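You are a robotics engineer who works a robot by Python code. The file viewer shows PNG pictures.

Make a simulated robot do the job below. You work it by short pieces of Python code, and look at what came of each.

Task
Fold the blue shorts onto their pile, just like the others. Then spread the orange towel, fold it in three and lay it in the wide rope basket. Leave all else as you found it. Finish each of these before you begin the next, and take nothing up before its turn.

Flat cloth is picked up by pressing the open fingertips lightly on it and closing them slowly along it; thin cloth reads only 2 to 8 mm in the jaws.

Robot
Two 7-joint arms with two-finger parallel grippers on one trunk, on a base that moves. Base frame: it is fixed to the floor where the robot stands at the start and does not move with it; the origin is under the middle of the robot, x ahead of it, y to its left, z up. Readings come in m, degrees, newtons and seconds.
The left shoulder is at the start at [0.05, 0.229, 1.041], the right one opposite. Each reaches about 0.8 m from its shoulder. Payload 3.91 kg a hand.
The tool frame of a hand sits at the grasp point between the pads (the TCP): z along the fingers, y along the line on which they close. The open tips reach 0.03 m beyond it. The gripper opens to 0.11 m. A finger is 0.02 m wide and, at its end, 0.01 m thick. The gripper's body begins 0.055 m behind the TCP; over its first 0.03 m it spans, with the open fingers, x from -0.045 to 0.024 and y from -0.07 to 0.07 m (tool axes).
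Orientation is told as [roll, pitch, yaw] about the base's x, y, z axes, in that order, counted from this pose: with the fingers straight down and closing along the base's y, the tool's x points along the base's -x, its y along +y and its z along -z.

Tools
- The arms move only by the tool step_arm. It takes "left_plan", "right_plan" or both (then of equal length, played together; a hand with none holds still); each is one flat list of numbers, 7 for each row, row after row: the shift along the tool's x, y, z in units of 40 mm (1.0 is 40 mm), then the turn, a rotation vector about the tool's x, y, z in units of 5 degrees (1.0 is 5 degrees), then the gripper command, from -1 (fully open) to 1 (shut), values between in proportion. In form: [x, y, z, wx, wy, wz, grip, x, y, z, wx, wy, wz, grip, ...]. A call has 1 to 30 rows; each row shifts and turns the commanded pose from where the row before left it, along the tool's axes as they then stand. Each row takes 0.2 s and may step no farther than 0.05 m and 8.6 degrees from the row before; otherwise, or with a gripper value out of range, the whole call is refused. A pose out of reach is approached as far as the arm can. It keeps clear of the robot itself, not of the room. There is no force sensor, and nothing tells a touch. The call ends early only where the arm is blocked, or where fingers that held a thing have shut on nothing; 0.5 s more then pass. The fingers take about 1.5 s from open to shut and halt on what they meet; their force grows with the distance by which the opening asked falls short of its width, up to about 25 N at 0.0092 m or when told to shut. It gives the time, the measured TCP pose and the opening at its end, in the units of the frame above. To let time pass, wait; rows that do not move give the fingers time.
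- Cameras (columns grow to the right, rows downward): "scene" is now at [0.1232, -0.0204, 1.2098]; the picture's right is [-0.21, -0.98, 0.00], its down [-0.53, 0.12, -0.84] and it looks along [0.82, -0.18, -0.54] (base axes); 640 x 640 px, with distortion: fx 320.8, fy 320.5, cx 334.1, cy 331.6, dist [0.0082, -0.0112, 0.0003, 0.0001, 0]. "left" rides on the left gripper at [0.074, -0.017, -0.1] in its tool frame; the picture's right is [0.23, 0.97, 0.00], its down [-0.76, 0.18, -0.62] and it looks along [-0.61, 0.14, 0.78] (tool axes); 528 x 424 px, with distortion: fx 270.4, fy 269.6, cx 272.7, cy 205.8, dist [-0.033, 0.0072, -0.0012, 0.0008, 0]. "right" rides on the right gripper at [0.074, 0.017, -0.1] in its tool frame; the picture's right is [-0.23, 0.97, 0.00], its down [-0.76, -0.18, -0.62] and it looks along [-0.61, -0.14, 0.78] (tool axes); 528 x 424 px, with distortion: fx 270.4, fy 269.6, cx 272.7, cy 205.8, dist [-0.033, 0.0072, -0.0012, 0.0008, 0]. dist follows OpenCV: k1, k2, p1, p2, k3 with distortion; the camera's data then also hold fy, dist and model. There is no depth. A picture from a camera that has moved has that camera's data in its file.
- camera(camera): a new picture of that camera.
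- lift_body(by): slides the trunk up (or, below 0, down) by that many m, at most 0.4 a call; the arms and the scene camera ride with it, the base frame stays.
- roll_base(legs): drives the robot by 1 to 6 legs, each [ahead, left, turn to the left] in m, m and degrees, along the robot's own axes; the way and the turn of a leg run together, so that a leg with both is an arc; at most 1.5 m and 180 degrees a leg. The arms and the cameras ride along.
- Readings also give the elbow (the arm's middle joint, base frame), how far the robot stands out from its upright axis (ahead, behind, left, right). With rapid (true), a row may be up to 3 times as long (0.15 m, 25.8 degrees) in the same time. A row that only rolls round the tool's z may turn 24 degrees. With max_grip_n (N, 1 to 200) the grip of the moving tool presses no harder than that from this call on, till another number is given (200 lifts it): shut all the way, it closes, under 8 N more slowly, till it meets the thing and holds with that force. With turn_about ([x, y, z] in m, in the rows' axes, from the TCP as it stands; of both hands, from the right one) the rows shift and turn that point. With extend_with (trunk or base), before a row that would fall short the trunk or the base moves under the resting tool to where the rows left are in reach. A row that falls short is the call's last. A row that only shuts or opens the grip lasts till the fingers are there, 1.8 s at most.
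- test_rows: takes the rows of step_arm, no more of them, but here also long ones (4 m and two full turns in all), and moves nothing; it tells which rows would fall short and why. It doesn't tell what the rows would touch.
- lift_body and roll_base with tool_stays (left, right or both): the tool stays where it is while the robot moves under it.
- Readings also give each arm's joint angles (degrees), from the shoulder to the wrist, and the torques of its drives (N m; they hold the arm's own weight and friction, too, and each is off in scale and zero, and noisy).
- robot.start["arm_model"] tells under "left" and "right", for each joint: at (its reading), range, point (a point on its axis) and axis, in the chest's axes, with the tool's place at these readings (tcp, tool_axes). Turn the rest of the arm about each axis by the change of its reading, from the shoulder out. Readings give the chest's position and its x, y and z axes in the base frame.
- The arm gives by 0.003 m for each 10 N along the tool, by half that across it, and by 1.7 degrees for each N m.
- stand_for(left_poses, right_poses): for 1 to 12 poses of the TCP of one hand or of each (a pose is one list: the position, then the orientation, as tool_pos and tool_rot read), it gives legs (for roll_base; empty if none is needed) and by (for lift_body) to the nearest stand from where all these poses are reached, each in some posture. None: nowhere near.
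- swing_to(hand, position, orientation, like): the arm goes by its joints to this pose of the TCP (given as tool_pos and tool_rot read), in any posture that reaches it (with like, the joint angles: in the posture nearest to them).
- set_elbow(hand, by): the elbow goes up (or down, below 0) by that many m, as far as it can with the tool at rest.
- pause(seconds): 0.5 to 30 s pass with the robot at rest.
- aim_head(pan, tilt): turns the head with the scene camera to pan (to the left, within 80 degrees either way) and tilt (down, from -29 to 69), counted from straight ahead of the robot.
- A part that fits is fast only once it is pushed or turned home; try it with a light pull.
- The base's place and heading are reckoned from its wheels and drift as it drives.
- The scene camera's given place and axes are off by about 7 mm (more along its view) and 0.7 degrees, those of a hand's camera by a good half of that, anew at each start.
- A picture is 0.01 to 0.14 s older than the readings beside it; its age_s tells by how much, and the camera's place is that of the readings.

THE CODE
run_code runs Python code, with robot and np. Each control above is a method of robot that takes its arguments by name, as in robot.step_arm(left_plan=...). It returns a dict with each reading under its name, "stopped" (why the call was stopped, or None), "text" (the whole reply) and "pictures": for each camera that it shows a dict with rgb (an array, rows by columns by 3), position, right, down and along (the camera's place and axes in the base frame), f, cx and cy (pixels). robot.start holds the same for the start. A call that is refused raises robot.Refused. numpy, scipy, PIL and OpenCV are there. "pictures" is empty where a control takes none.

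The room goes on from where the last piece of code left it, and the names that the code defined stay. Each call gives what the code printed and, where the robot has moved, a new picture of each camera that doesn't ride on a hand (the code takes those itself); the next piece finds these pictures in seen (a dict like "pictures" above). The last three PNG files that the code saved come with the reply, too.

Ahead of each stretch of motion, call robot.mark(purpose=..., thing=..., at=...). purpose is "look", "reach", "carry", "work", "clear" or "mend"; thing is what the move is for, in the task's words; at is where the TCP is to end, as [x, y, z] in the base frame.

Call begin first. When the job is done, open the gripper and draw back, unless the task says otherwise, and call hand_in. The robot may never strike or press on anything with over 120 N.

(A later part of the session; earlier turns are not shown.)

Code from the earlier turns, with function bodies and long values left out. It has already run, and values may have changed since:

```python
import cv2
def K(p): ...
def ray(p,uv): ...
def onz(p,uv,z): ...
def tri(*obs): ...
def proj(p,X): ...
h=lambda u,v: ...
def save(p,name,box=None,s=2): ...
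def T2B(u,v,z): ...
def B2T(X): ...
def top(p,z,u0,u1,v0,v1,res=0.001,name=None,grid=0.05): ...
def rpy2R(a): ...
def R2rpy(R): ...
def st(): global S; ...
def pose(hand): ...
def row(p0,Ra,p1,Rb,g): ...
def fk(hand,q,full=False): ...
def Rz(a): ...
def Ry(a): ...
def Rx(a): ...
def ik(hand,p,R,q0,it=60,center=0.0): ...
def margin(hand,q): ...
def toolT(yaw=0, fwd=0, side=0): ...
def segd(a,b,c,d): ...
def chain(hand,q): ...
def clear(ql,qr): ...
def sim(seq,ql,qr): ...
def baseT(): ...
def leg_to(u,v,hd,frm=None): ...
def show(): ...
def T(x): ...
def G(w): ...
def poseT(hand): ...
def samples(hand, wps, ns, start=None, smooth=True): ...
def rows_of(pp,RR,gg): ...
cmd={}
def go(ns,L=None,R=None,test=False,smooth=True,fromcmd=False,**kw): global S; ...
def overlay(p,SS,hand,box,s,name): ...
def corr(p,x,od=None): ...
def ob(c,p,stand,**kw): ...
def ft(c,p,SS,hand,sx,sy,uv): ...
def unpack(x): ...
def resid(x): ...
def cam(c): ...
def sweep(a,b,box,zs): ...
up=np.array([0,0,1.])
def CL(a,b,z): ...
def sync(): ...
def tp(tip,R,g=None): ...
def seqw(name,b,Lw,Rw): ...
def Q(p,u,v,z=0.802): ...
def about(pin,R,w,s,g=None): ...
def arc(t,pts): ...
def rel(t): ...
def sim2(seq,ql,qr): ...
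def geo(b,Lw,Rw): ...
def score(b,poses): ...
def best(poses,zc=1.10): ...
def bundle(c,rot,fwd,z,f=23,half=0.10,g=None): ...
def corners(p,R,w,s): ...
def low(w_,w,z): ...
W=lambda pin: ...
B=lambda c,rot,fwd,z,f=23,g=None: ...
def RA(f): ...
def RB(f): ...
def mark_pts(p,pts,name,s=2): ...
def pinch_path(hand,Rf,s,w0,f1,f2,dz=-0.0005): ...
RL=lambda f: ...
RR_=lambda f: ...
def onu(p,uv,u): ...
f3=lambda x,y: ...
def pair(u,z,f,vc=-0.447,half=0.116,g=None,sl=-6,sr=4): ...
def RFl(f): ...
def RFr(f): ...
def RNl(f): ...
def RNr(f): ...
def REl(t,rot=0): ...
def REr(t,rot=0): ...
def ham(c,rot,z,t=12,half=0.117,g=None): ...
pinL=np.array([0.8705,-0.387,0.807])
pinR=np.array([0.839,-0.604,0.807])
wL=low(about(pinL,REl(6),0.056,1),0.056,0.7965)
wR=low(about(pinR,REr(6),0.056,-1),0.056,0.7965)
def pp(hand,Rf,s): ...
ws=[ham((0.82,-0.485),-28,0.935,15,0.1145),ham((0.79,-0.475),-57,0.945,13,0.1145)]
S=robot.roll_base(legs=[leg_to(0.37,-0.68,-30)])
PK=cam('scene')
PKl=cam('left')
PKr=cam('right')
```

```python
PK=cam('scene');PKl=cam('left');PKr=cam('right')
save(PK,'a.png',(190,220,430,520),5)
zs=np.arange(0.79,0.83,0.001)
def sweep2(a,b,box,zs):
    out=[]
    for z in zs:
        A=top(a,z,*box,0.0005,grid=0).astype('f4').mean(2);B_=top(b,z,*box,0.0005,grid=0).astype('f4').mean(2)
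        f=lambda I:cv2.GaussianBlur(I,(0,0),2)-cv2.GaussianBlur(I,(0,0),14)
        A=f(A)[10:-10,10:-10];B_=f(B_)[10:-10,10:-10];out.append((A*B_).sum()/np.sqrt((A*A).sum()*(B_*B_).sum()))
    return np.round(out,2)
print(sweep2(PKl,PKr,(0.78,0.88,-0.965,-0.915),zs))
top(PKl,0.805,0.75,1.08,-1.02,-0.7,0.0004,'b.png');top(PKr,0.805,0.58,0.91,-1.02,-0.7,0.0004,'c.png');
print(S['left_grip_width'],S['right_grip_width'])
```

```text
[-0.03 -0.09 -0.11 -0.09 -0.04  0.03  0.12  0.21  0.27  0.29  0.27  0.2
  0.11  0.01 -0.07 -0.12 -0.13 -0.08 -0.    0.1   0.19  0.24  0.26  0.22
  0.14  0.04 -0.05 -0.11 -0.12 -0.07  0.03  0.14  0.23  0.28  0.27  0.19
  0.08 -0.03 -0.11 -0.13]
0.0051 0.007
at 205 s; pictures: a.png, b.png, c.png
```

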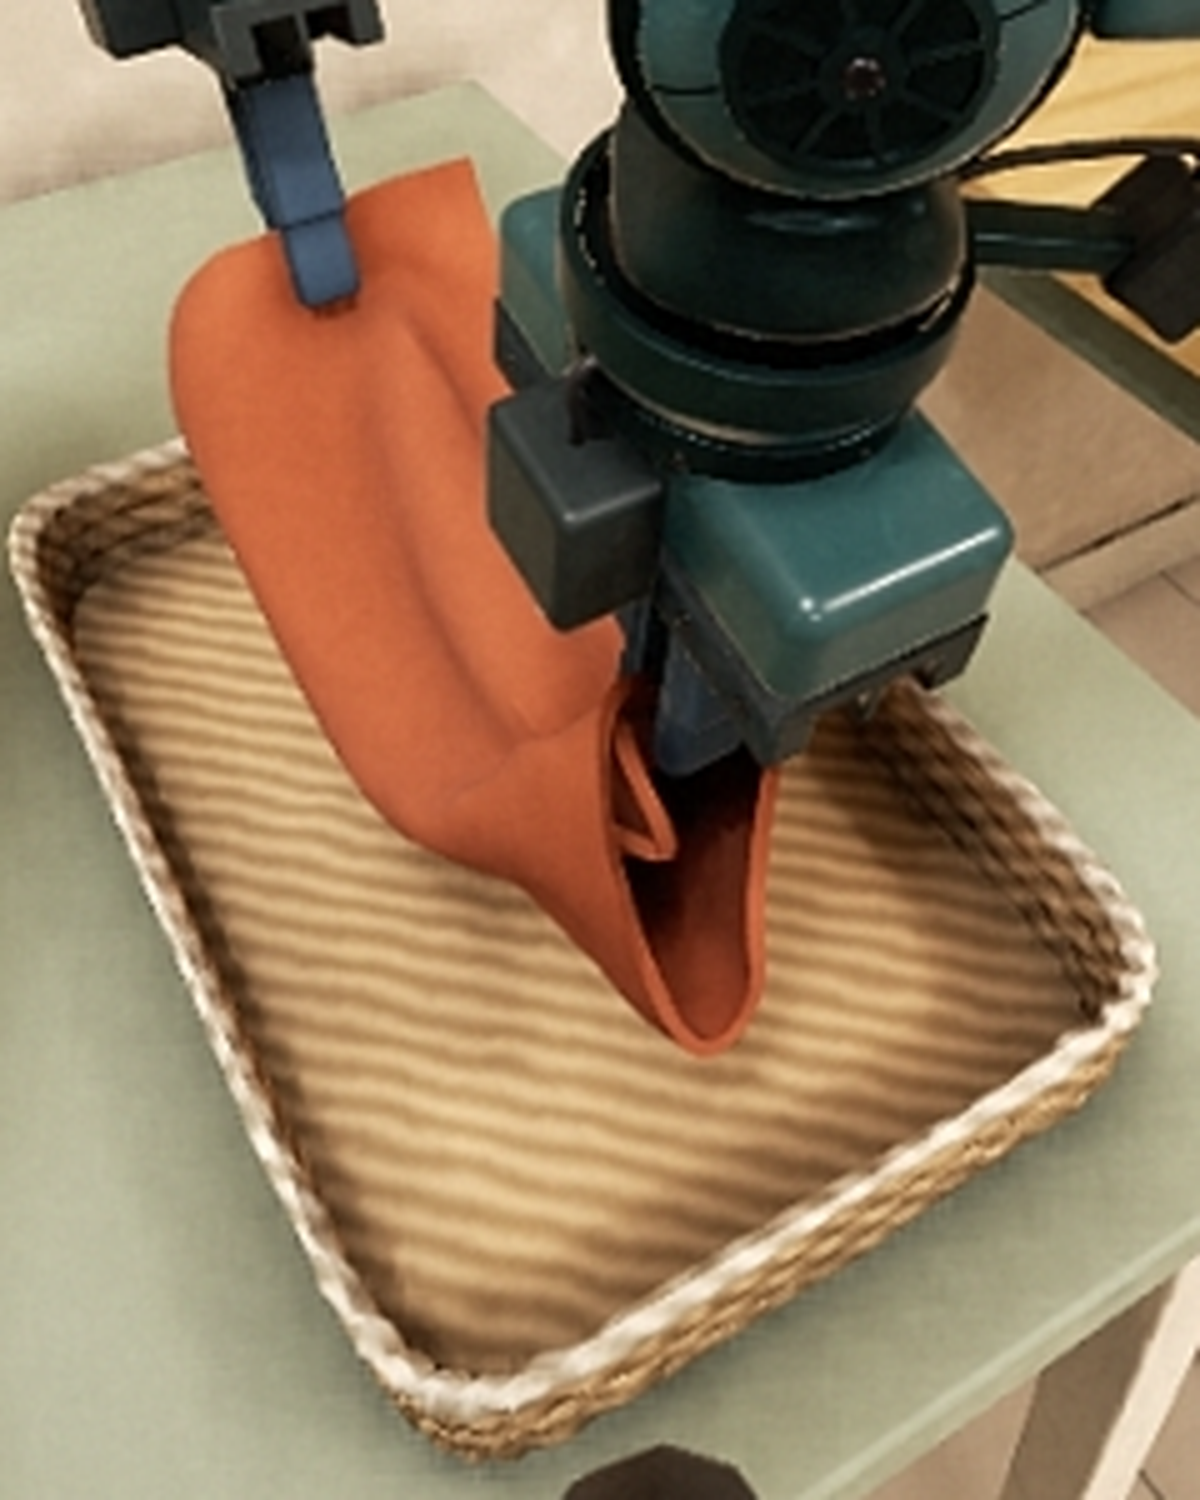

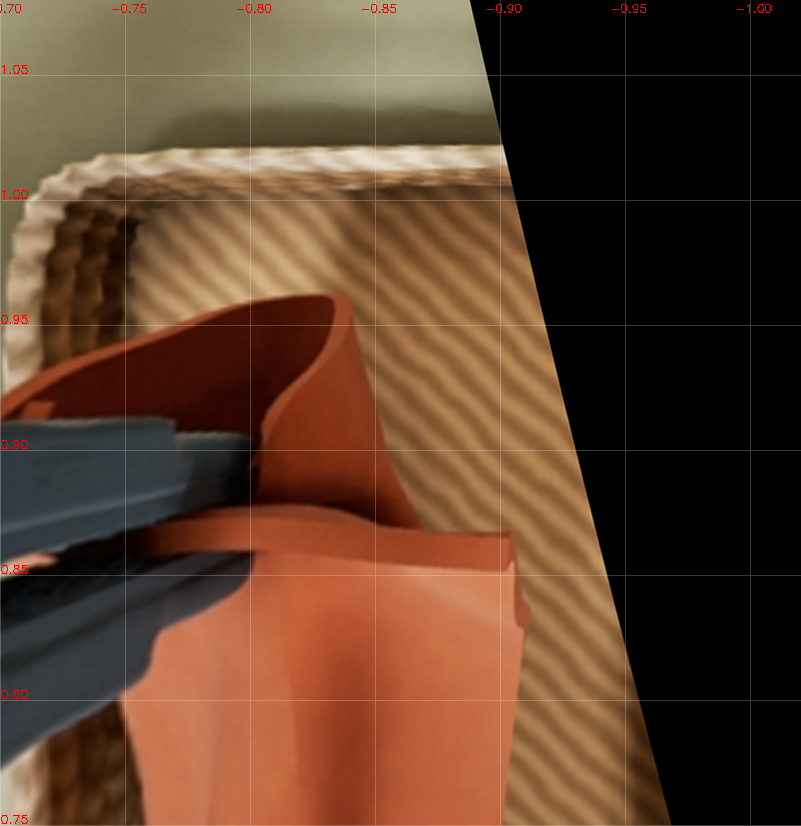

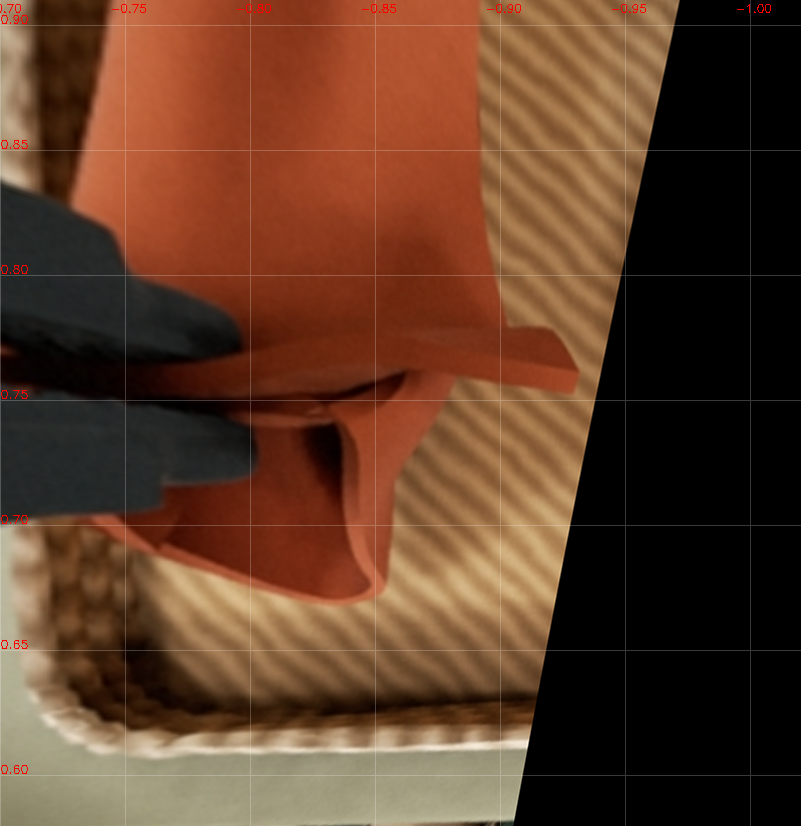

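```python
ps=cam('scene'); pl=cam('left'); pr=cam('right')
from PIL import Image
Image.fromarray(ps['rgb']).resize((1280,1280),Image.LANCZOS).save('s.png')
Image.fromarray(pl['rgb']).resize((1056,848),Image.LANCZOS).save('l.png')
Image.fromarray(pr['rgb']).resize((1056,848),Image.LANCZOS).save('r.png')
show()
```

```text
stopped: None | t 203.2 | base [  0.3674  -0.6831 -29.1   ] chest z 1.0929 head [-2.0, 42.0]
left [ 0.9383 -0.8593  0.974 ] rpyT [13.1 -0.2 91.4] w 0.0051 q [103.0, 11.3, -107.8, 42.6, -59.1, 96.1, -29.9] tq [17.58, 0.48, 3.07, -1.23, 0.16, 0.27, -0.16]
right [ 0.6963 -0.8643  0.9742] rpyT [-13.2   0.   91.4] w 0.007 q [117.5, 19.8, -104.4, 115.4, 99.9, -69.2, -27.2] tq [12.02, 0.98, 5.75, -2.33, -0.14, 0.06, -0.02]
at 205 s; pictures: s.png, l.png, r.png
```

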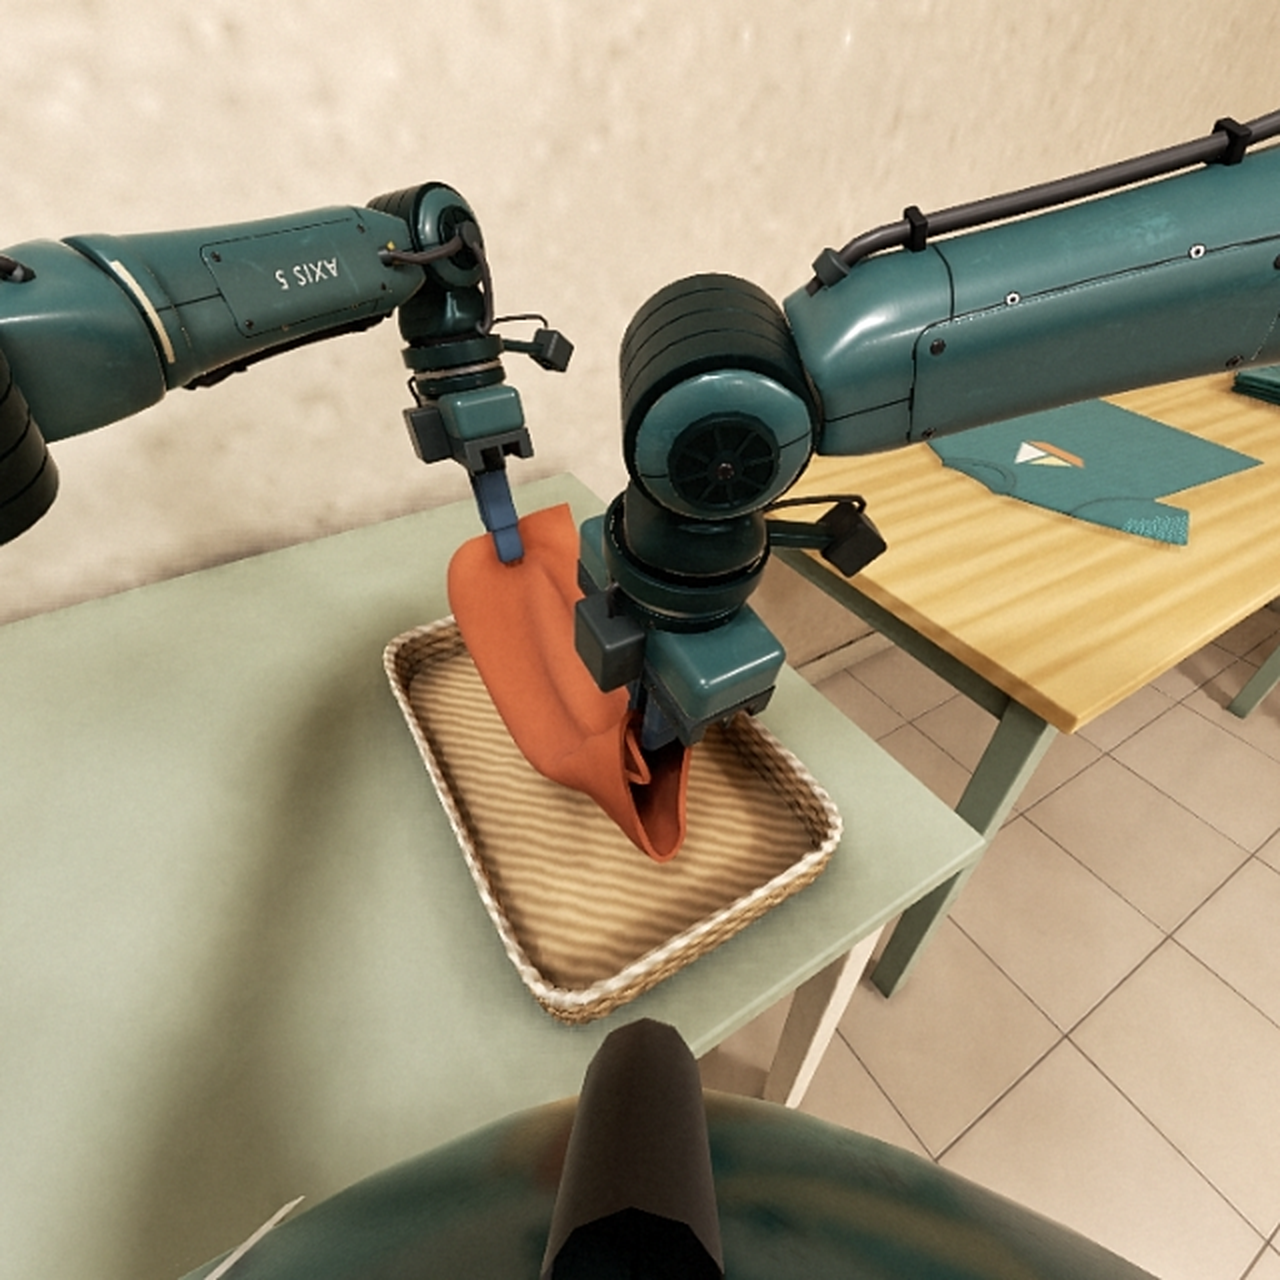

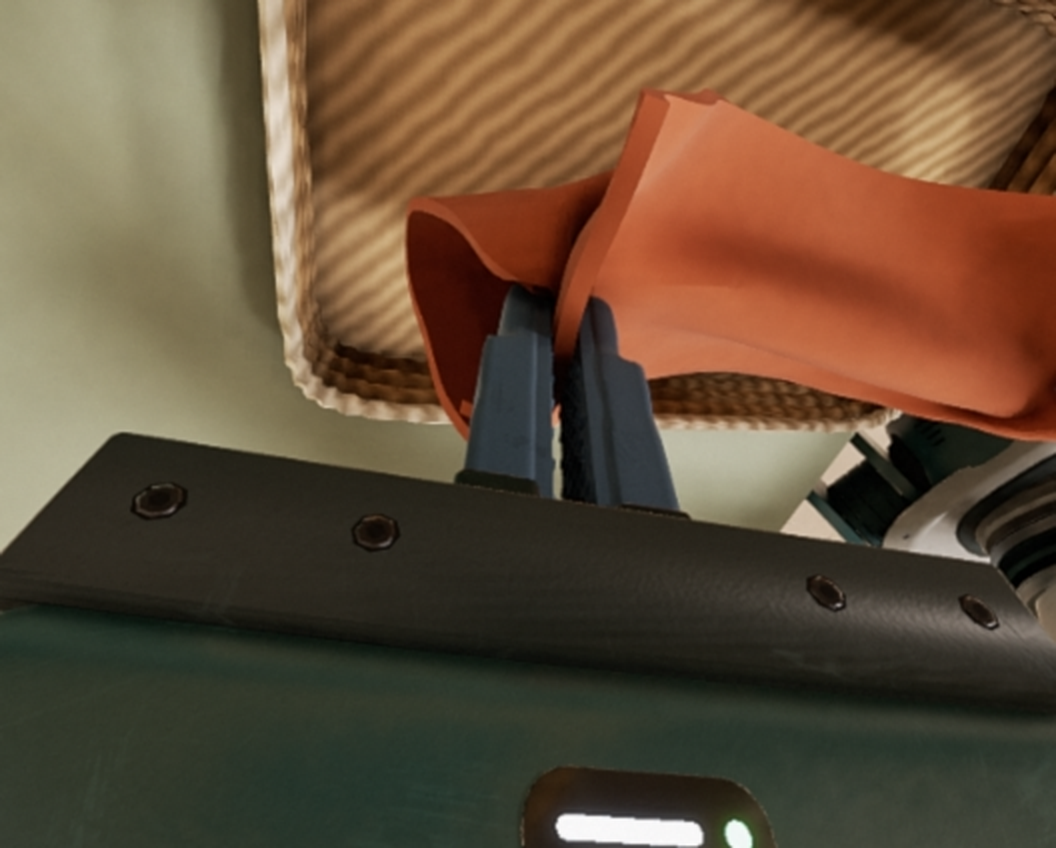

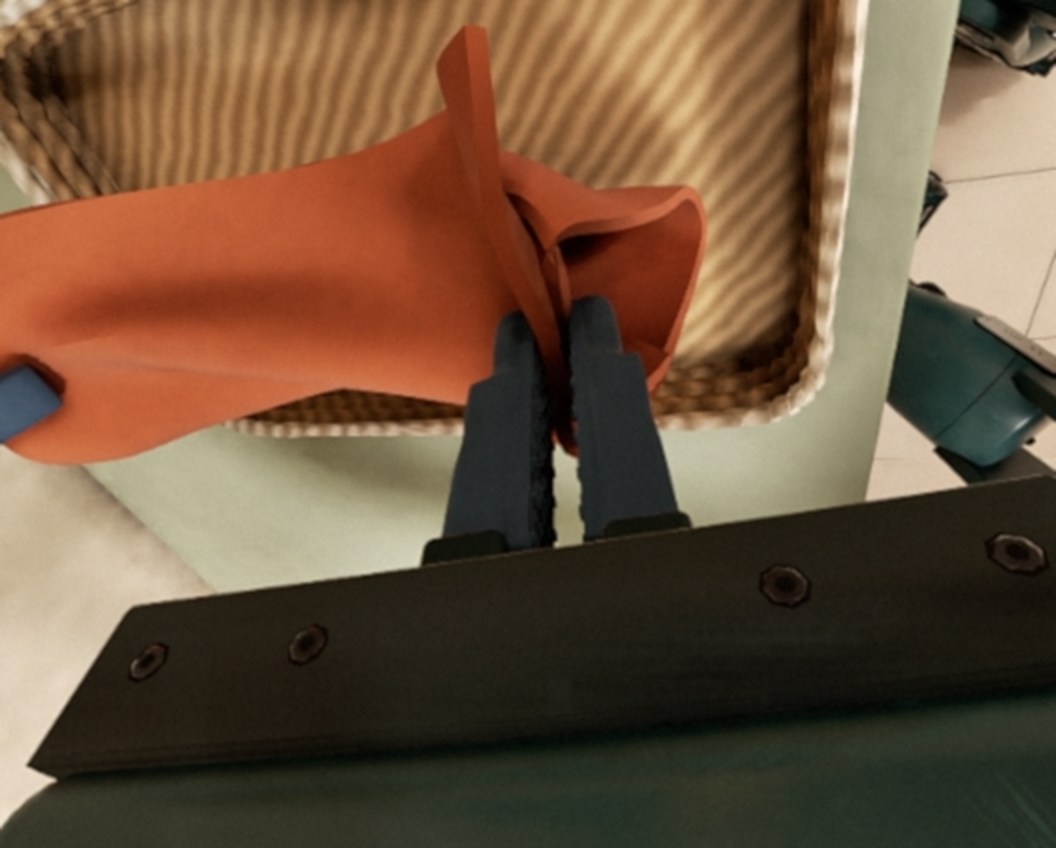

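```python
robot.mark(purpose='carry',thing='orange towel',at=list(T2B(0.70,-0.865,0.85)))
l,r=ham((0.818,-0.864),-81.5,0.88,13,0.1145)
go([10],L=[l],R=[r],fromcmd=True)
def views():
    global ps,pl,pr
    ps=cam('scene'); pl=cam('left'); pr=cam('right')
    save(ps,'s.png',(160,200,460,540),3.5); save(pl,'l.png'); save(pr,'r.png')
views();show()
```

```text
stopped: None | t 207.7 | base [  0.3674  -0.6834 -29.1   ] chest z 1.0928 head [-2.0, 42.0]
left [ 0.9393 -0.8618  0.9089] rpyT [13.1 -0.2 91. ] w 0.0051 q [97.0, 11.4, -108.8, 43.5, -61.4, 90.0, -30.7] tq [17.95, 0.21, 3.72, -1.25, 0.28, 0.1, -0.03]
right [ 0.6968 -0.8656  0.9096] rpyT [-13.3   0.   90.9] w 0.007 q [111.6, 17.9, -110.7, 116.7, 90.1, -63.6, -22.0] tq [11.98, 0.66, 5.77, -1.53, -0.04, 0.09, -0.03]
at 208 s; pictures: scene, s.png, l.png, r.png
```

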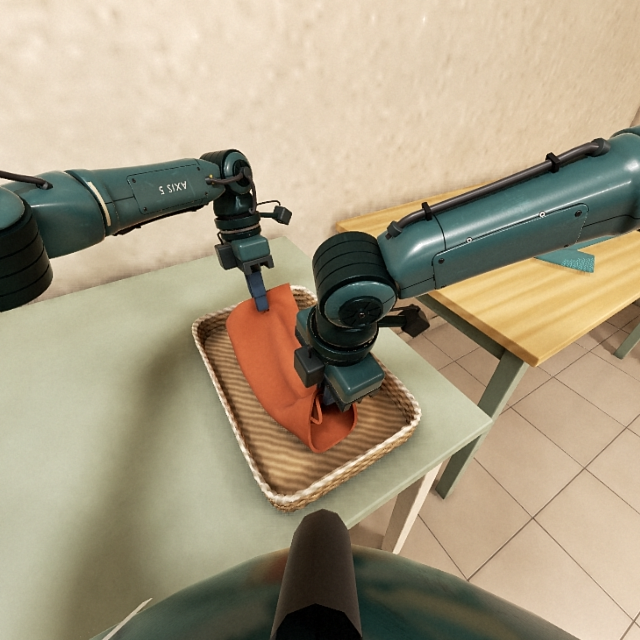

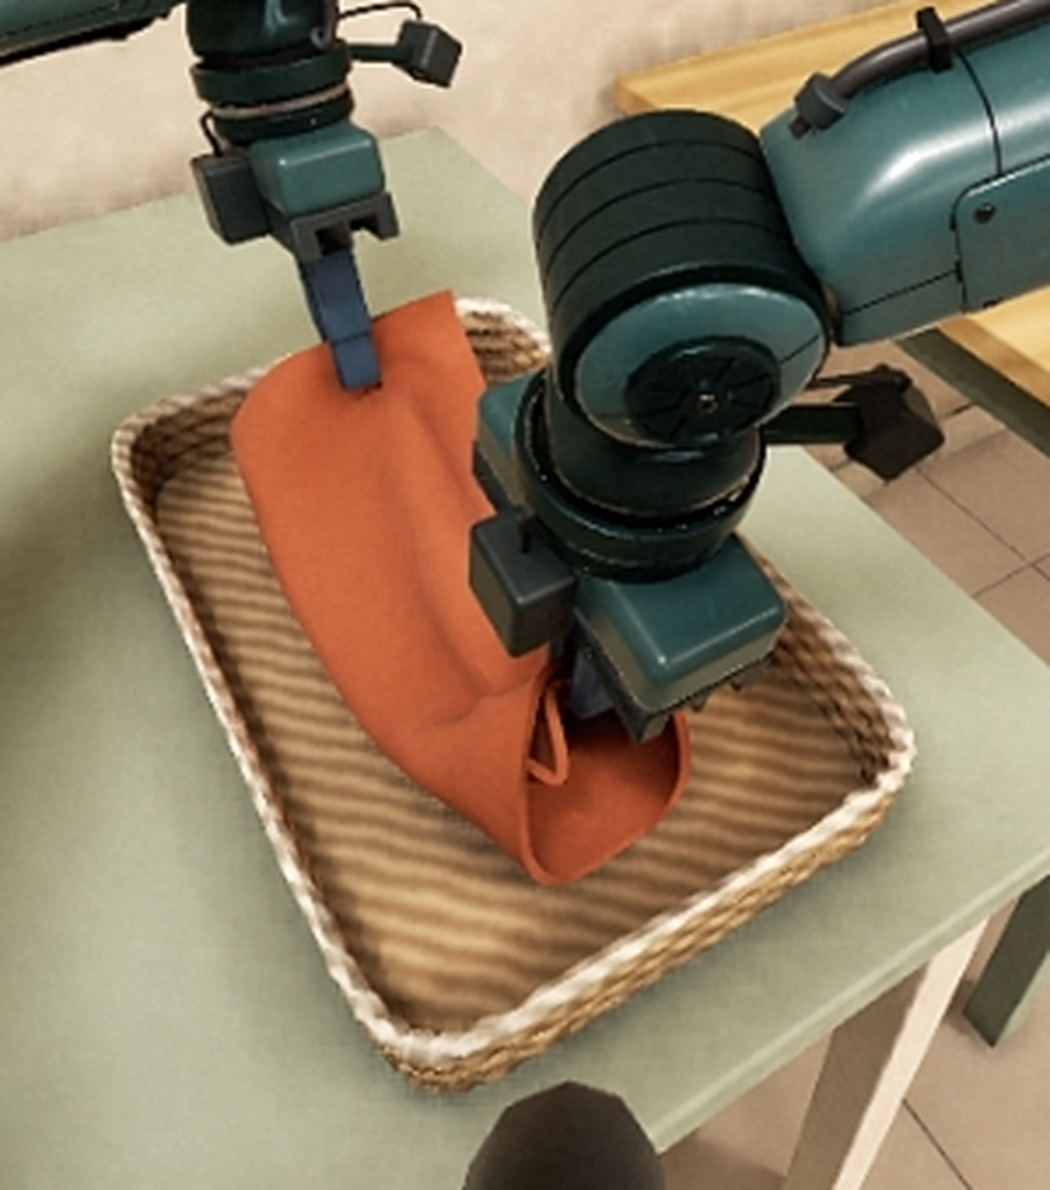

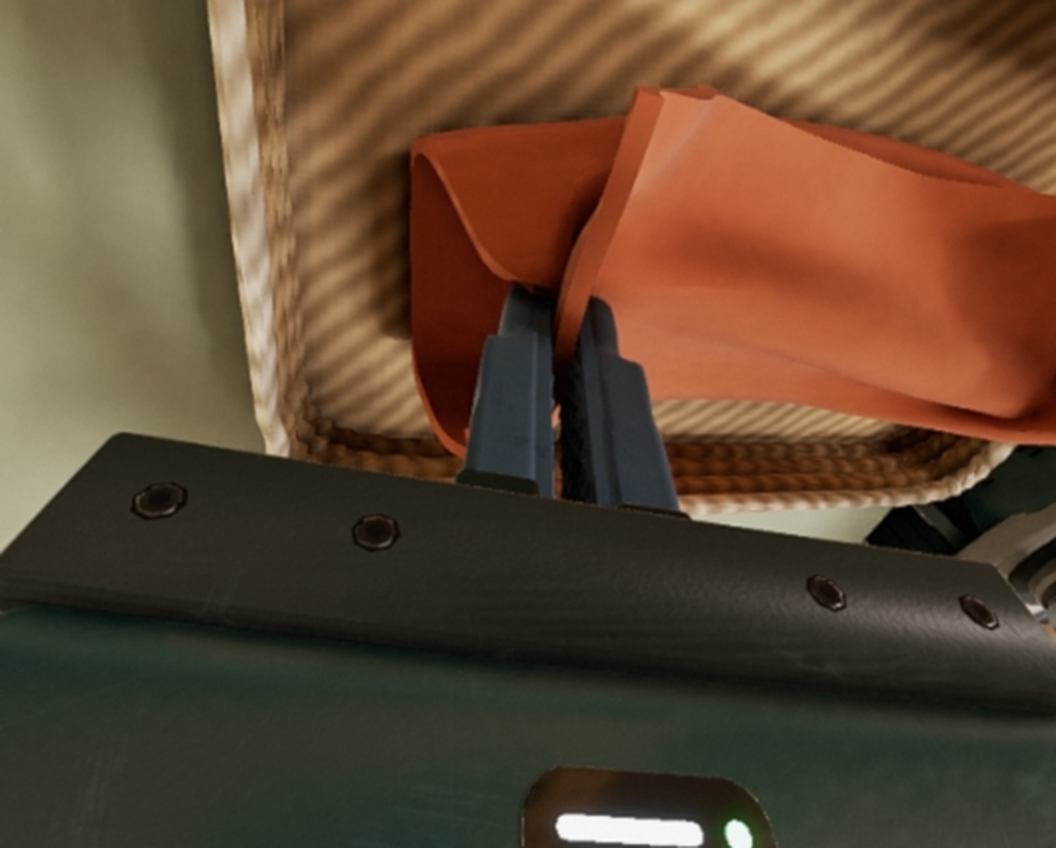

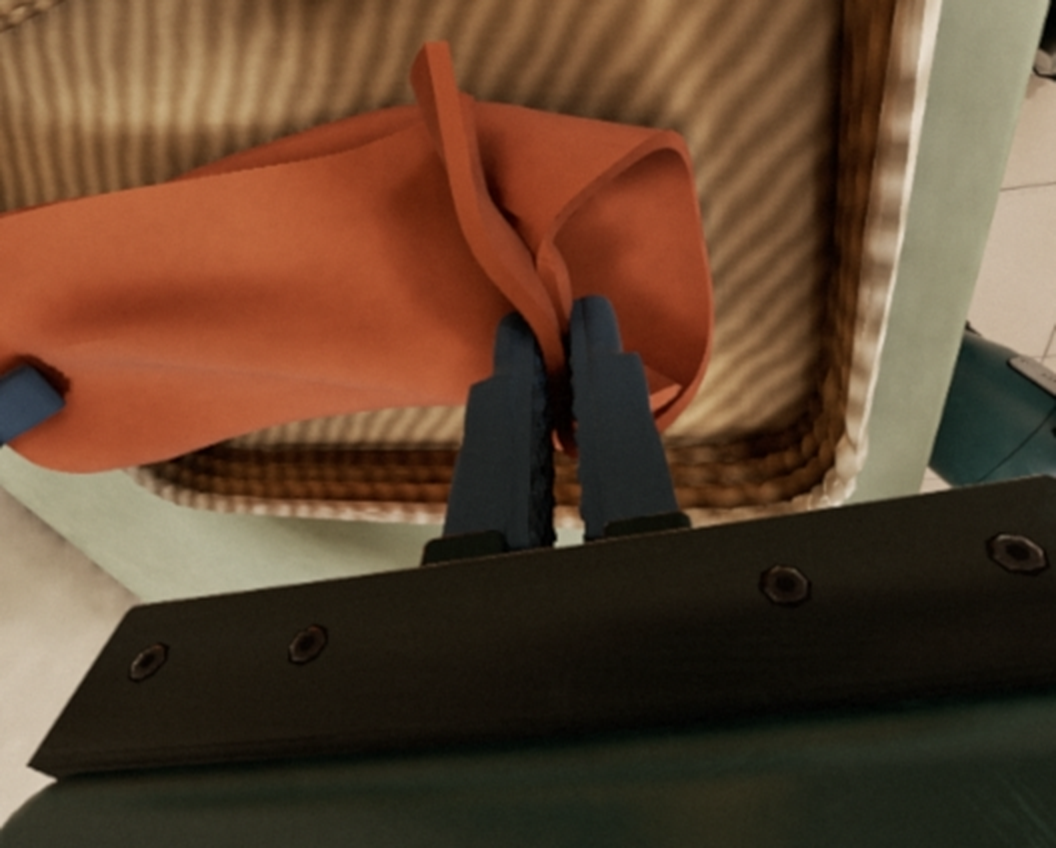

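```python
save(ps,'s.png',(280,380,380,470),10)
save(pr,'r.png',(240,40,380,250),5)
for z in (0.805,):
    a=top(ps,z,0.6,1.05,-1.02,-0.70,0.0008)
    b=top(pl,z,0.6,1.05,-1.02,-0.70,0.0008)
    c=top(pr,z,0.6,1.05,-1.02,-0.70,0.0008)
    Image.fromarray(np.hstack([a,b,c])).save('t.png')
print(B2T(ps['position']),B2T(pl['position']),B2T(pr['position']))
```

```text
[ 0.4717 -0.7416  1.2388] [ 0.9793 -0.9303  0.999 ] [ 0.6638 -0.9398  0.9964]
at 208 s; pictures: s.png, r.png, t.png
```

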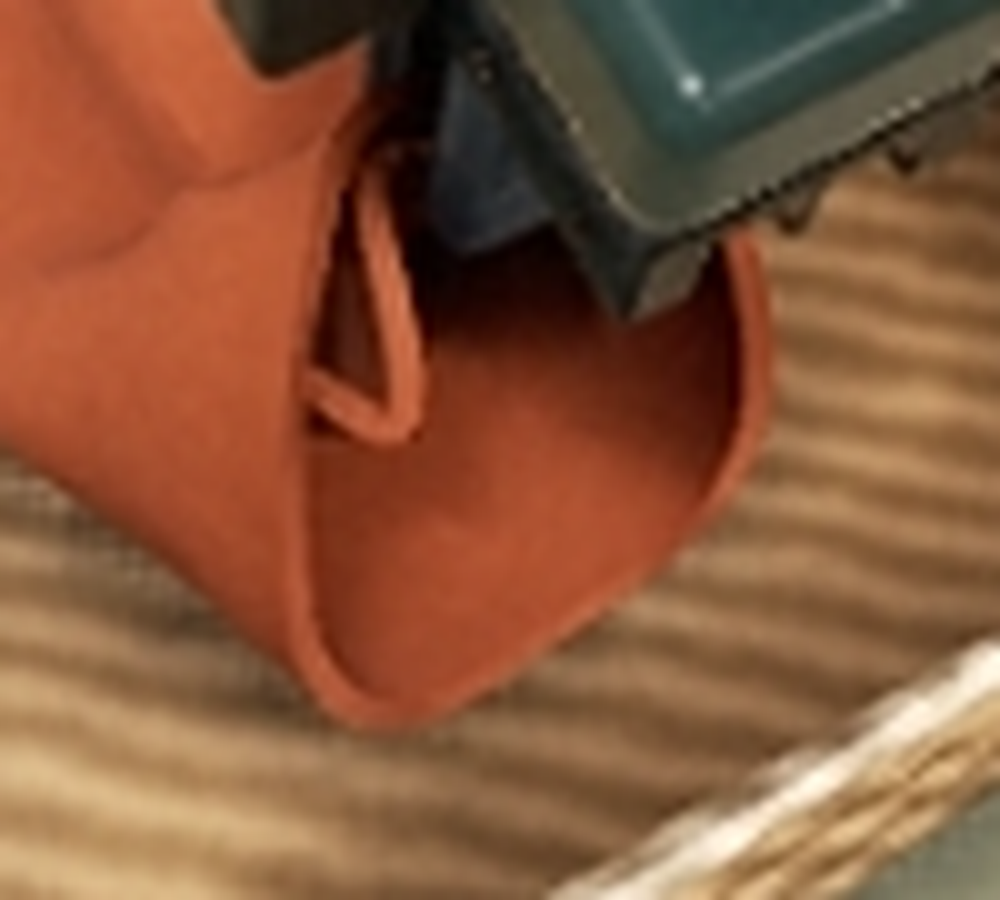

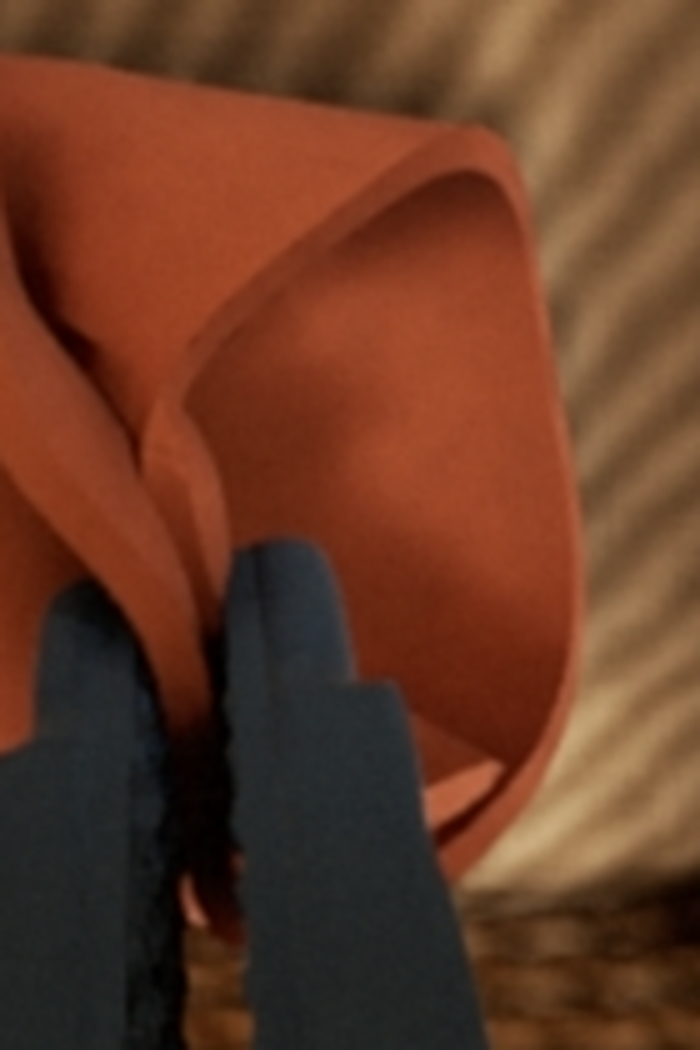

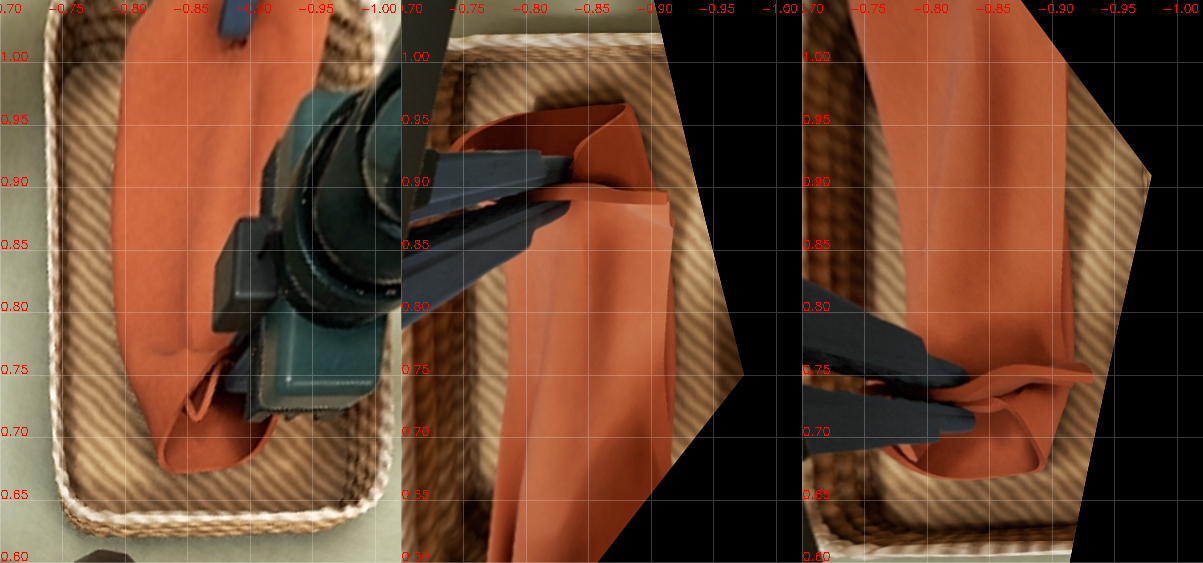

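```python
x,e=tri((ps,(318.7,423.3)),(pr,(339.5,192.5)));print('inner flap near corner',B2T(x),e)
# near-end loop bottom edge points
for nm,p,uv in (('s botL',ps,(319,452)),('s botR',ps,(348,436)),('r R',pr,(345,72)),('r mid',pr,(355,150)),('r L',pr,(353,182))):
    print(nm,[np.round(B2T(onz(p,uv,z)),3) for z in (0.805,0.815)])
save(pl,'l.png',(190,40,330,250),5)
```

```text
inner flap near corner [ 0.677  -0.8392  0.8686] [0.0018, 0.0018]
s botL [array([ 0.674, -0.834,  0.805]), array([ 0.669, -0.832,  0.815])]
s botR [array([ 0.674, -0.882,  0.805]), array([ 0.669, -0.879,  0.815])]
r R [array([ 0.672, -0.889,  0.805]), array([ 0.671, -0.892,  0.815])]
r mid [array([ 0.667, -0.832,  0.805]), array([ 0.667, -0.837,  0.815])]
r L [array([ 0.669, -0.802,  0.805]), array([ 0.669, -0.809,  0.815])]
at 208 s; pictures: l.png
```

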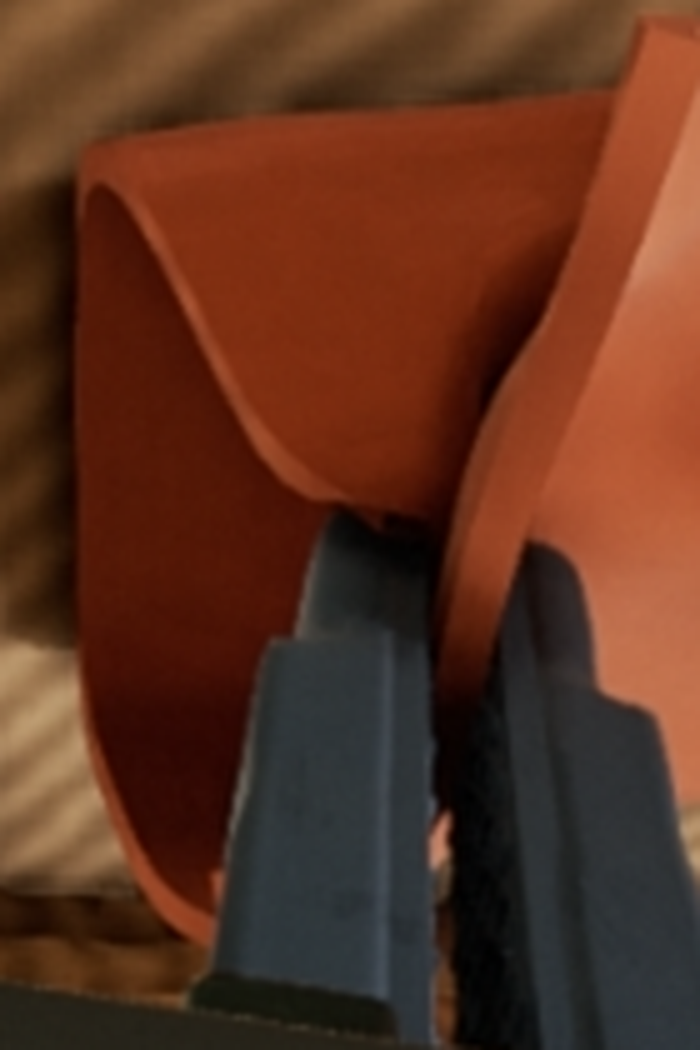

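```python
l,r=ham((0.818,-0.863),-81.8,0.842,12.5,0.1155)
go([8],L=[l],R=[r],fromcmd=True)
views();show()
```

```text
stopped: None | t 209.9 | base [  0.3674  -0.6834 -29.1   ] chest z 1.0929 head [-2.0, 42.0]
left [ 0.9401 -0.8626  0.8717] rpyT [12.7  0.1 90.7] w 0.0051 q [93.4, 11.2, -109.3, 43.1, -62.9, 86.3, -31.7] tq [17.5, 0.74, 3.29, -1.11, 0.14, 0.1, -0.18]
right [ 0.6967 -0.8637  0.8717] rpyT [-12.8  -0.3  90.4] w 0.007 q [107.2, 16.3, -113.7, 116.0, 84.5, -61.3, -19.0] tq [11.76, 0.48, 5.56, -0.63, -0.25, 0.12, 0.08]
at 210 s; pictures: scene, s.png, l.png, r.png
```

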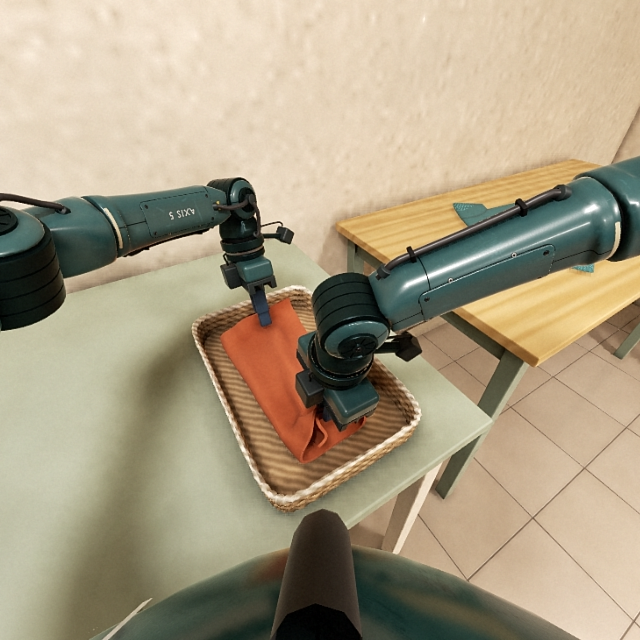

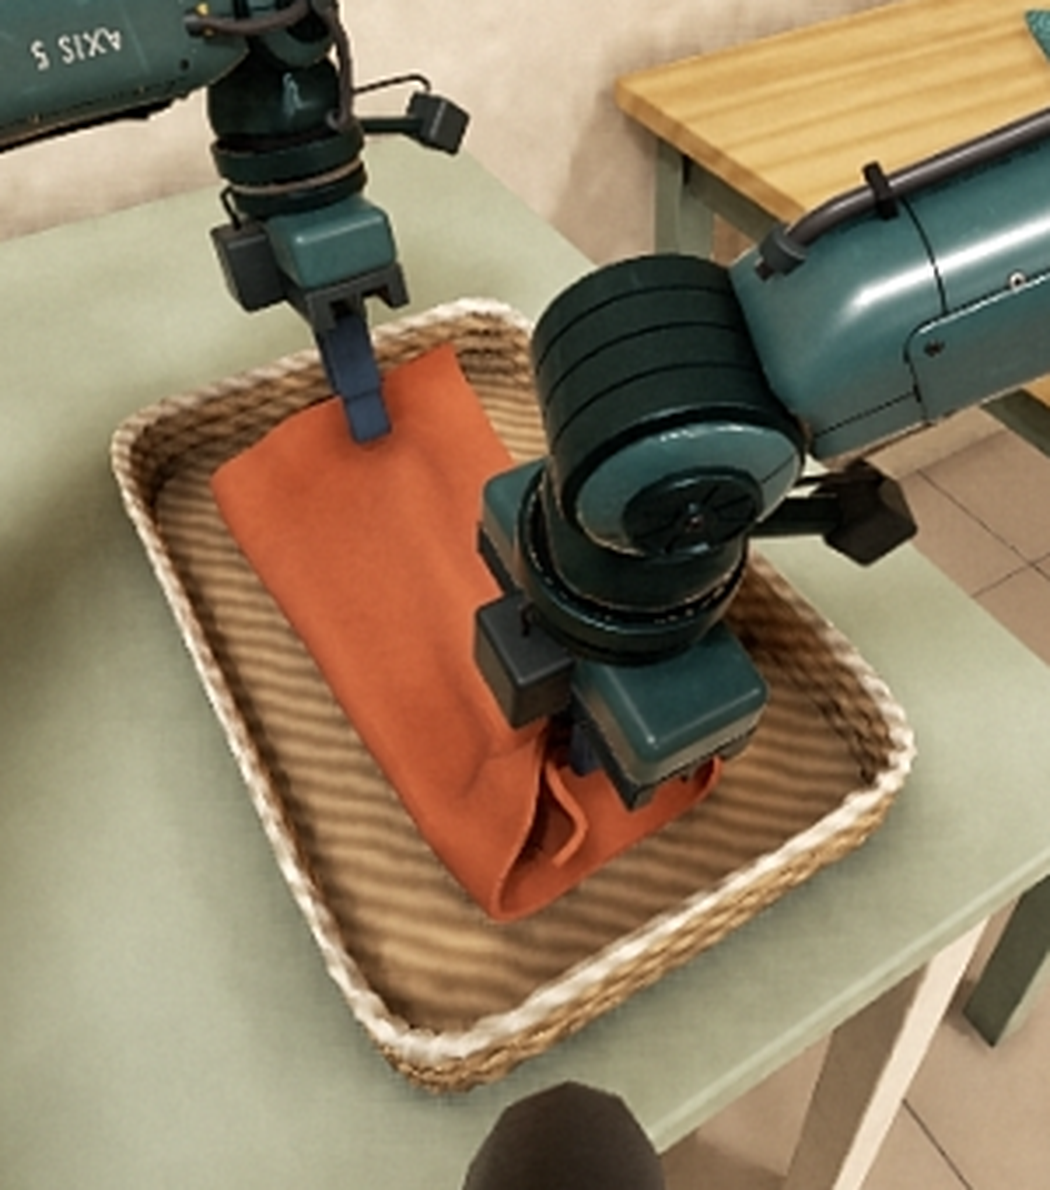

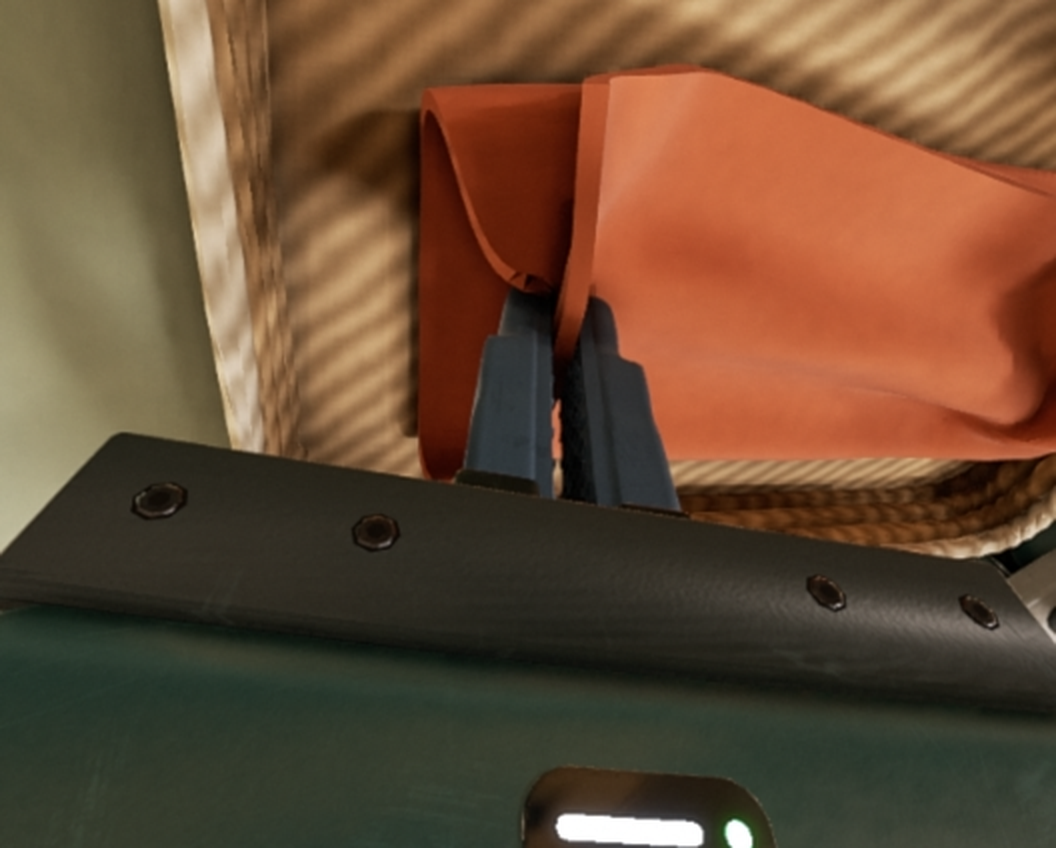

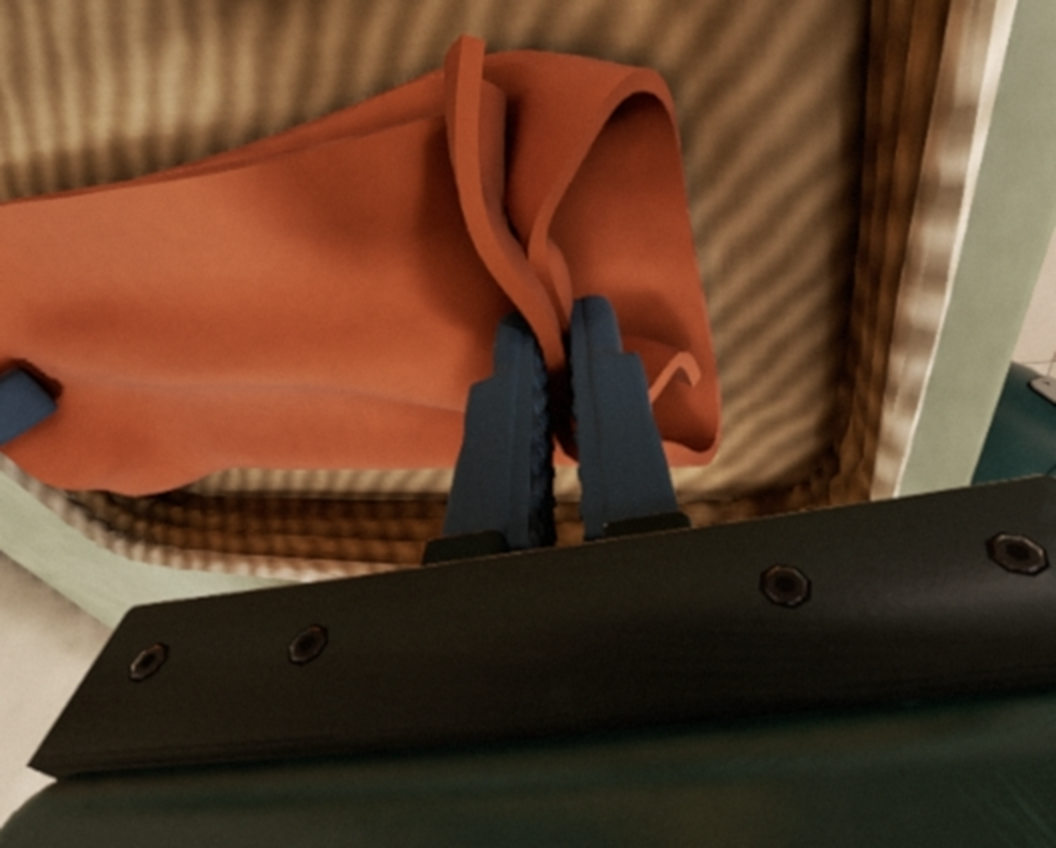

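```python
save(ps,'s.png',(280,390,380,480),10)
save(pr,'r.png',(220,10,380,250),5)
z=0.81
a=top(ps,z,0.6,1.05,-1.02,-0.70,0.0008)
b=top(pl,z,0.6,1.05,-1.02,-0.70,0.0008)
c=top(pr,z,0.6,1.05,-1.02,-0.70,0.0008)
Image.fromarray(np.hstack([a,b,c])).save('t.png')
x,e=tri((ps,(303,462.5)),(pr,(355,231)));print('near-left fold end',B2T(x),e)
x,e=tri((ps,(318.5,446.5)),(pr,(347.5,191)));print('inner flap corner',B2T(x),e)
```

```text
near-left fold end [ 0.6651 -0.8034  0.8264] [0.0029, 0.0029]
inner flap corner [ 0.6717 -0.8333  0.8239] [0.0008, 0.0008]
at 210 s; pictures: s.png, r.png, t.png
```

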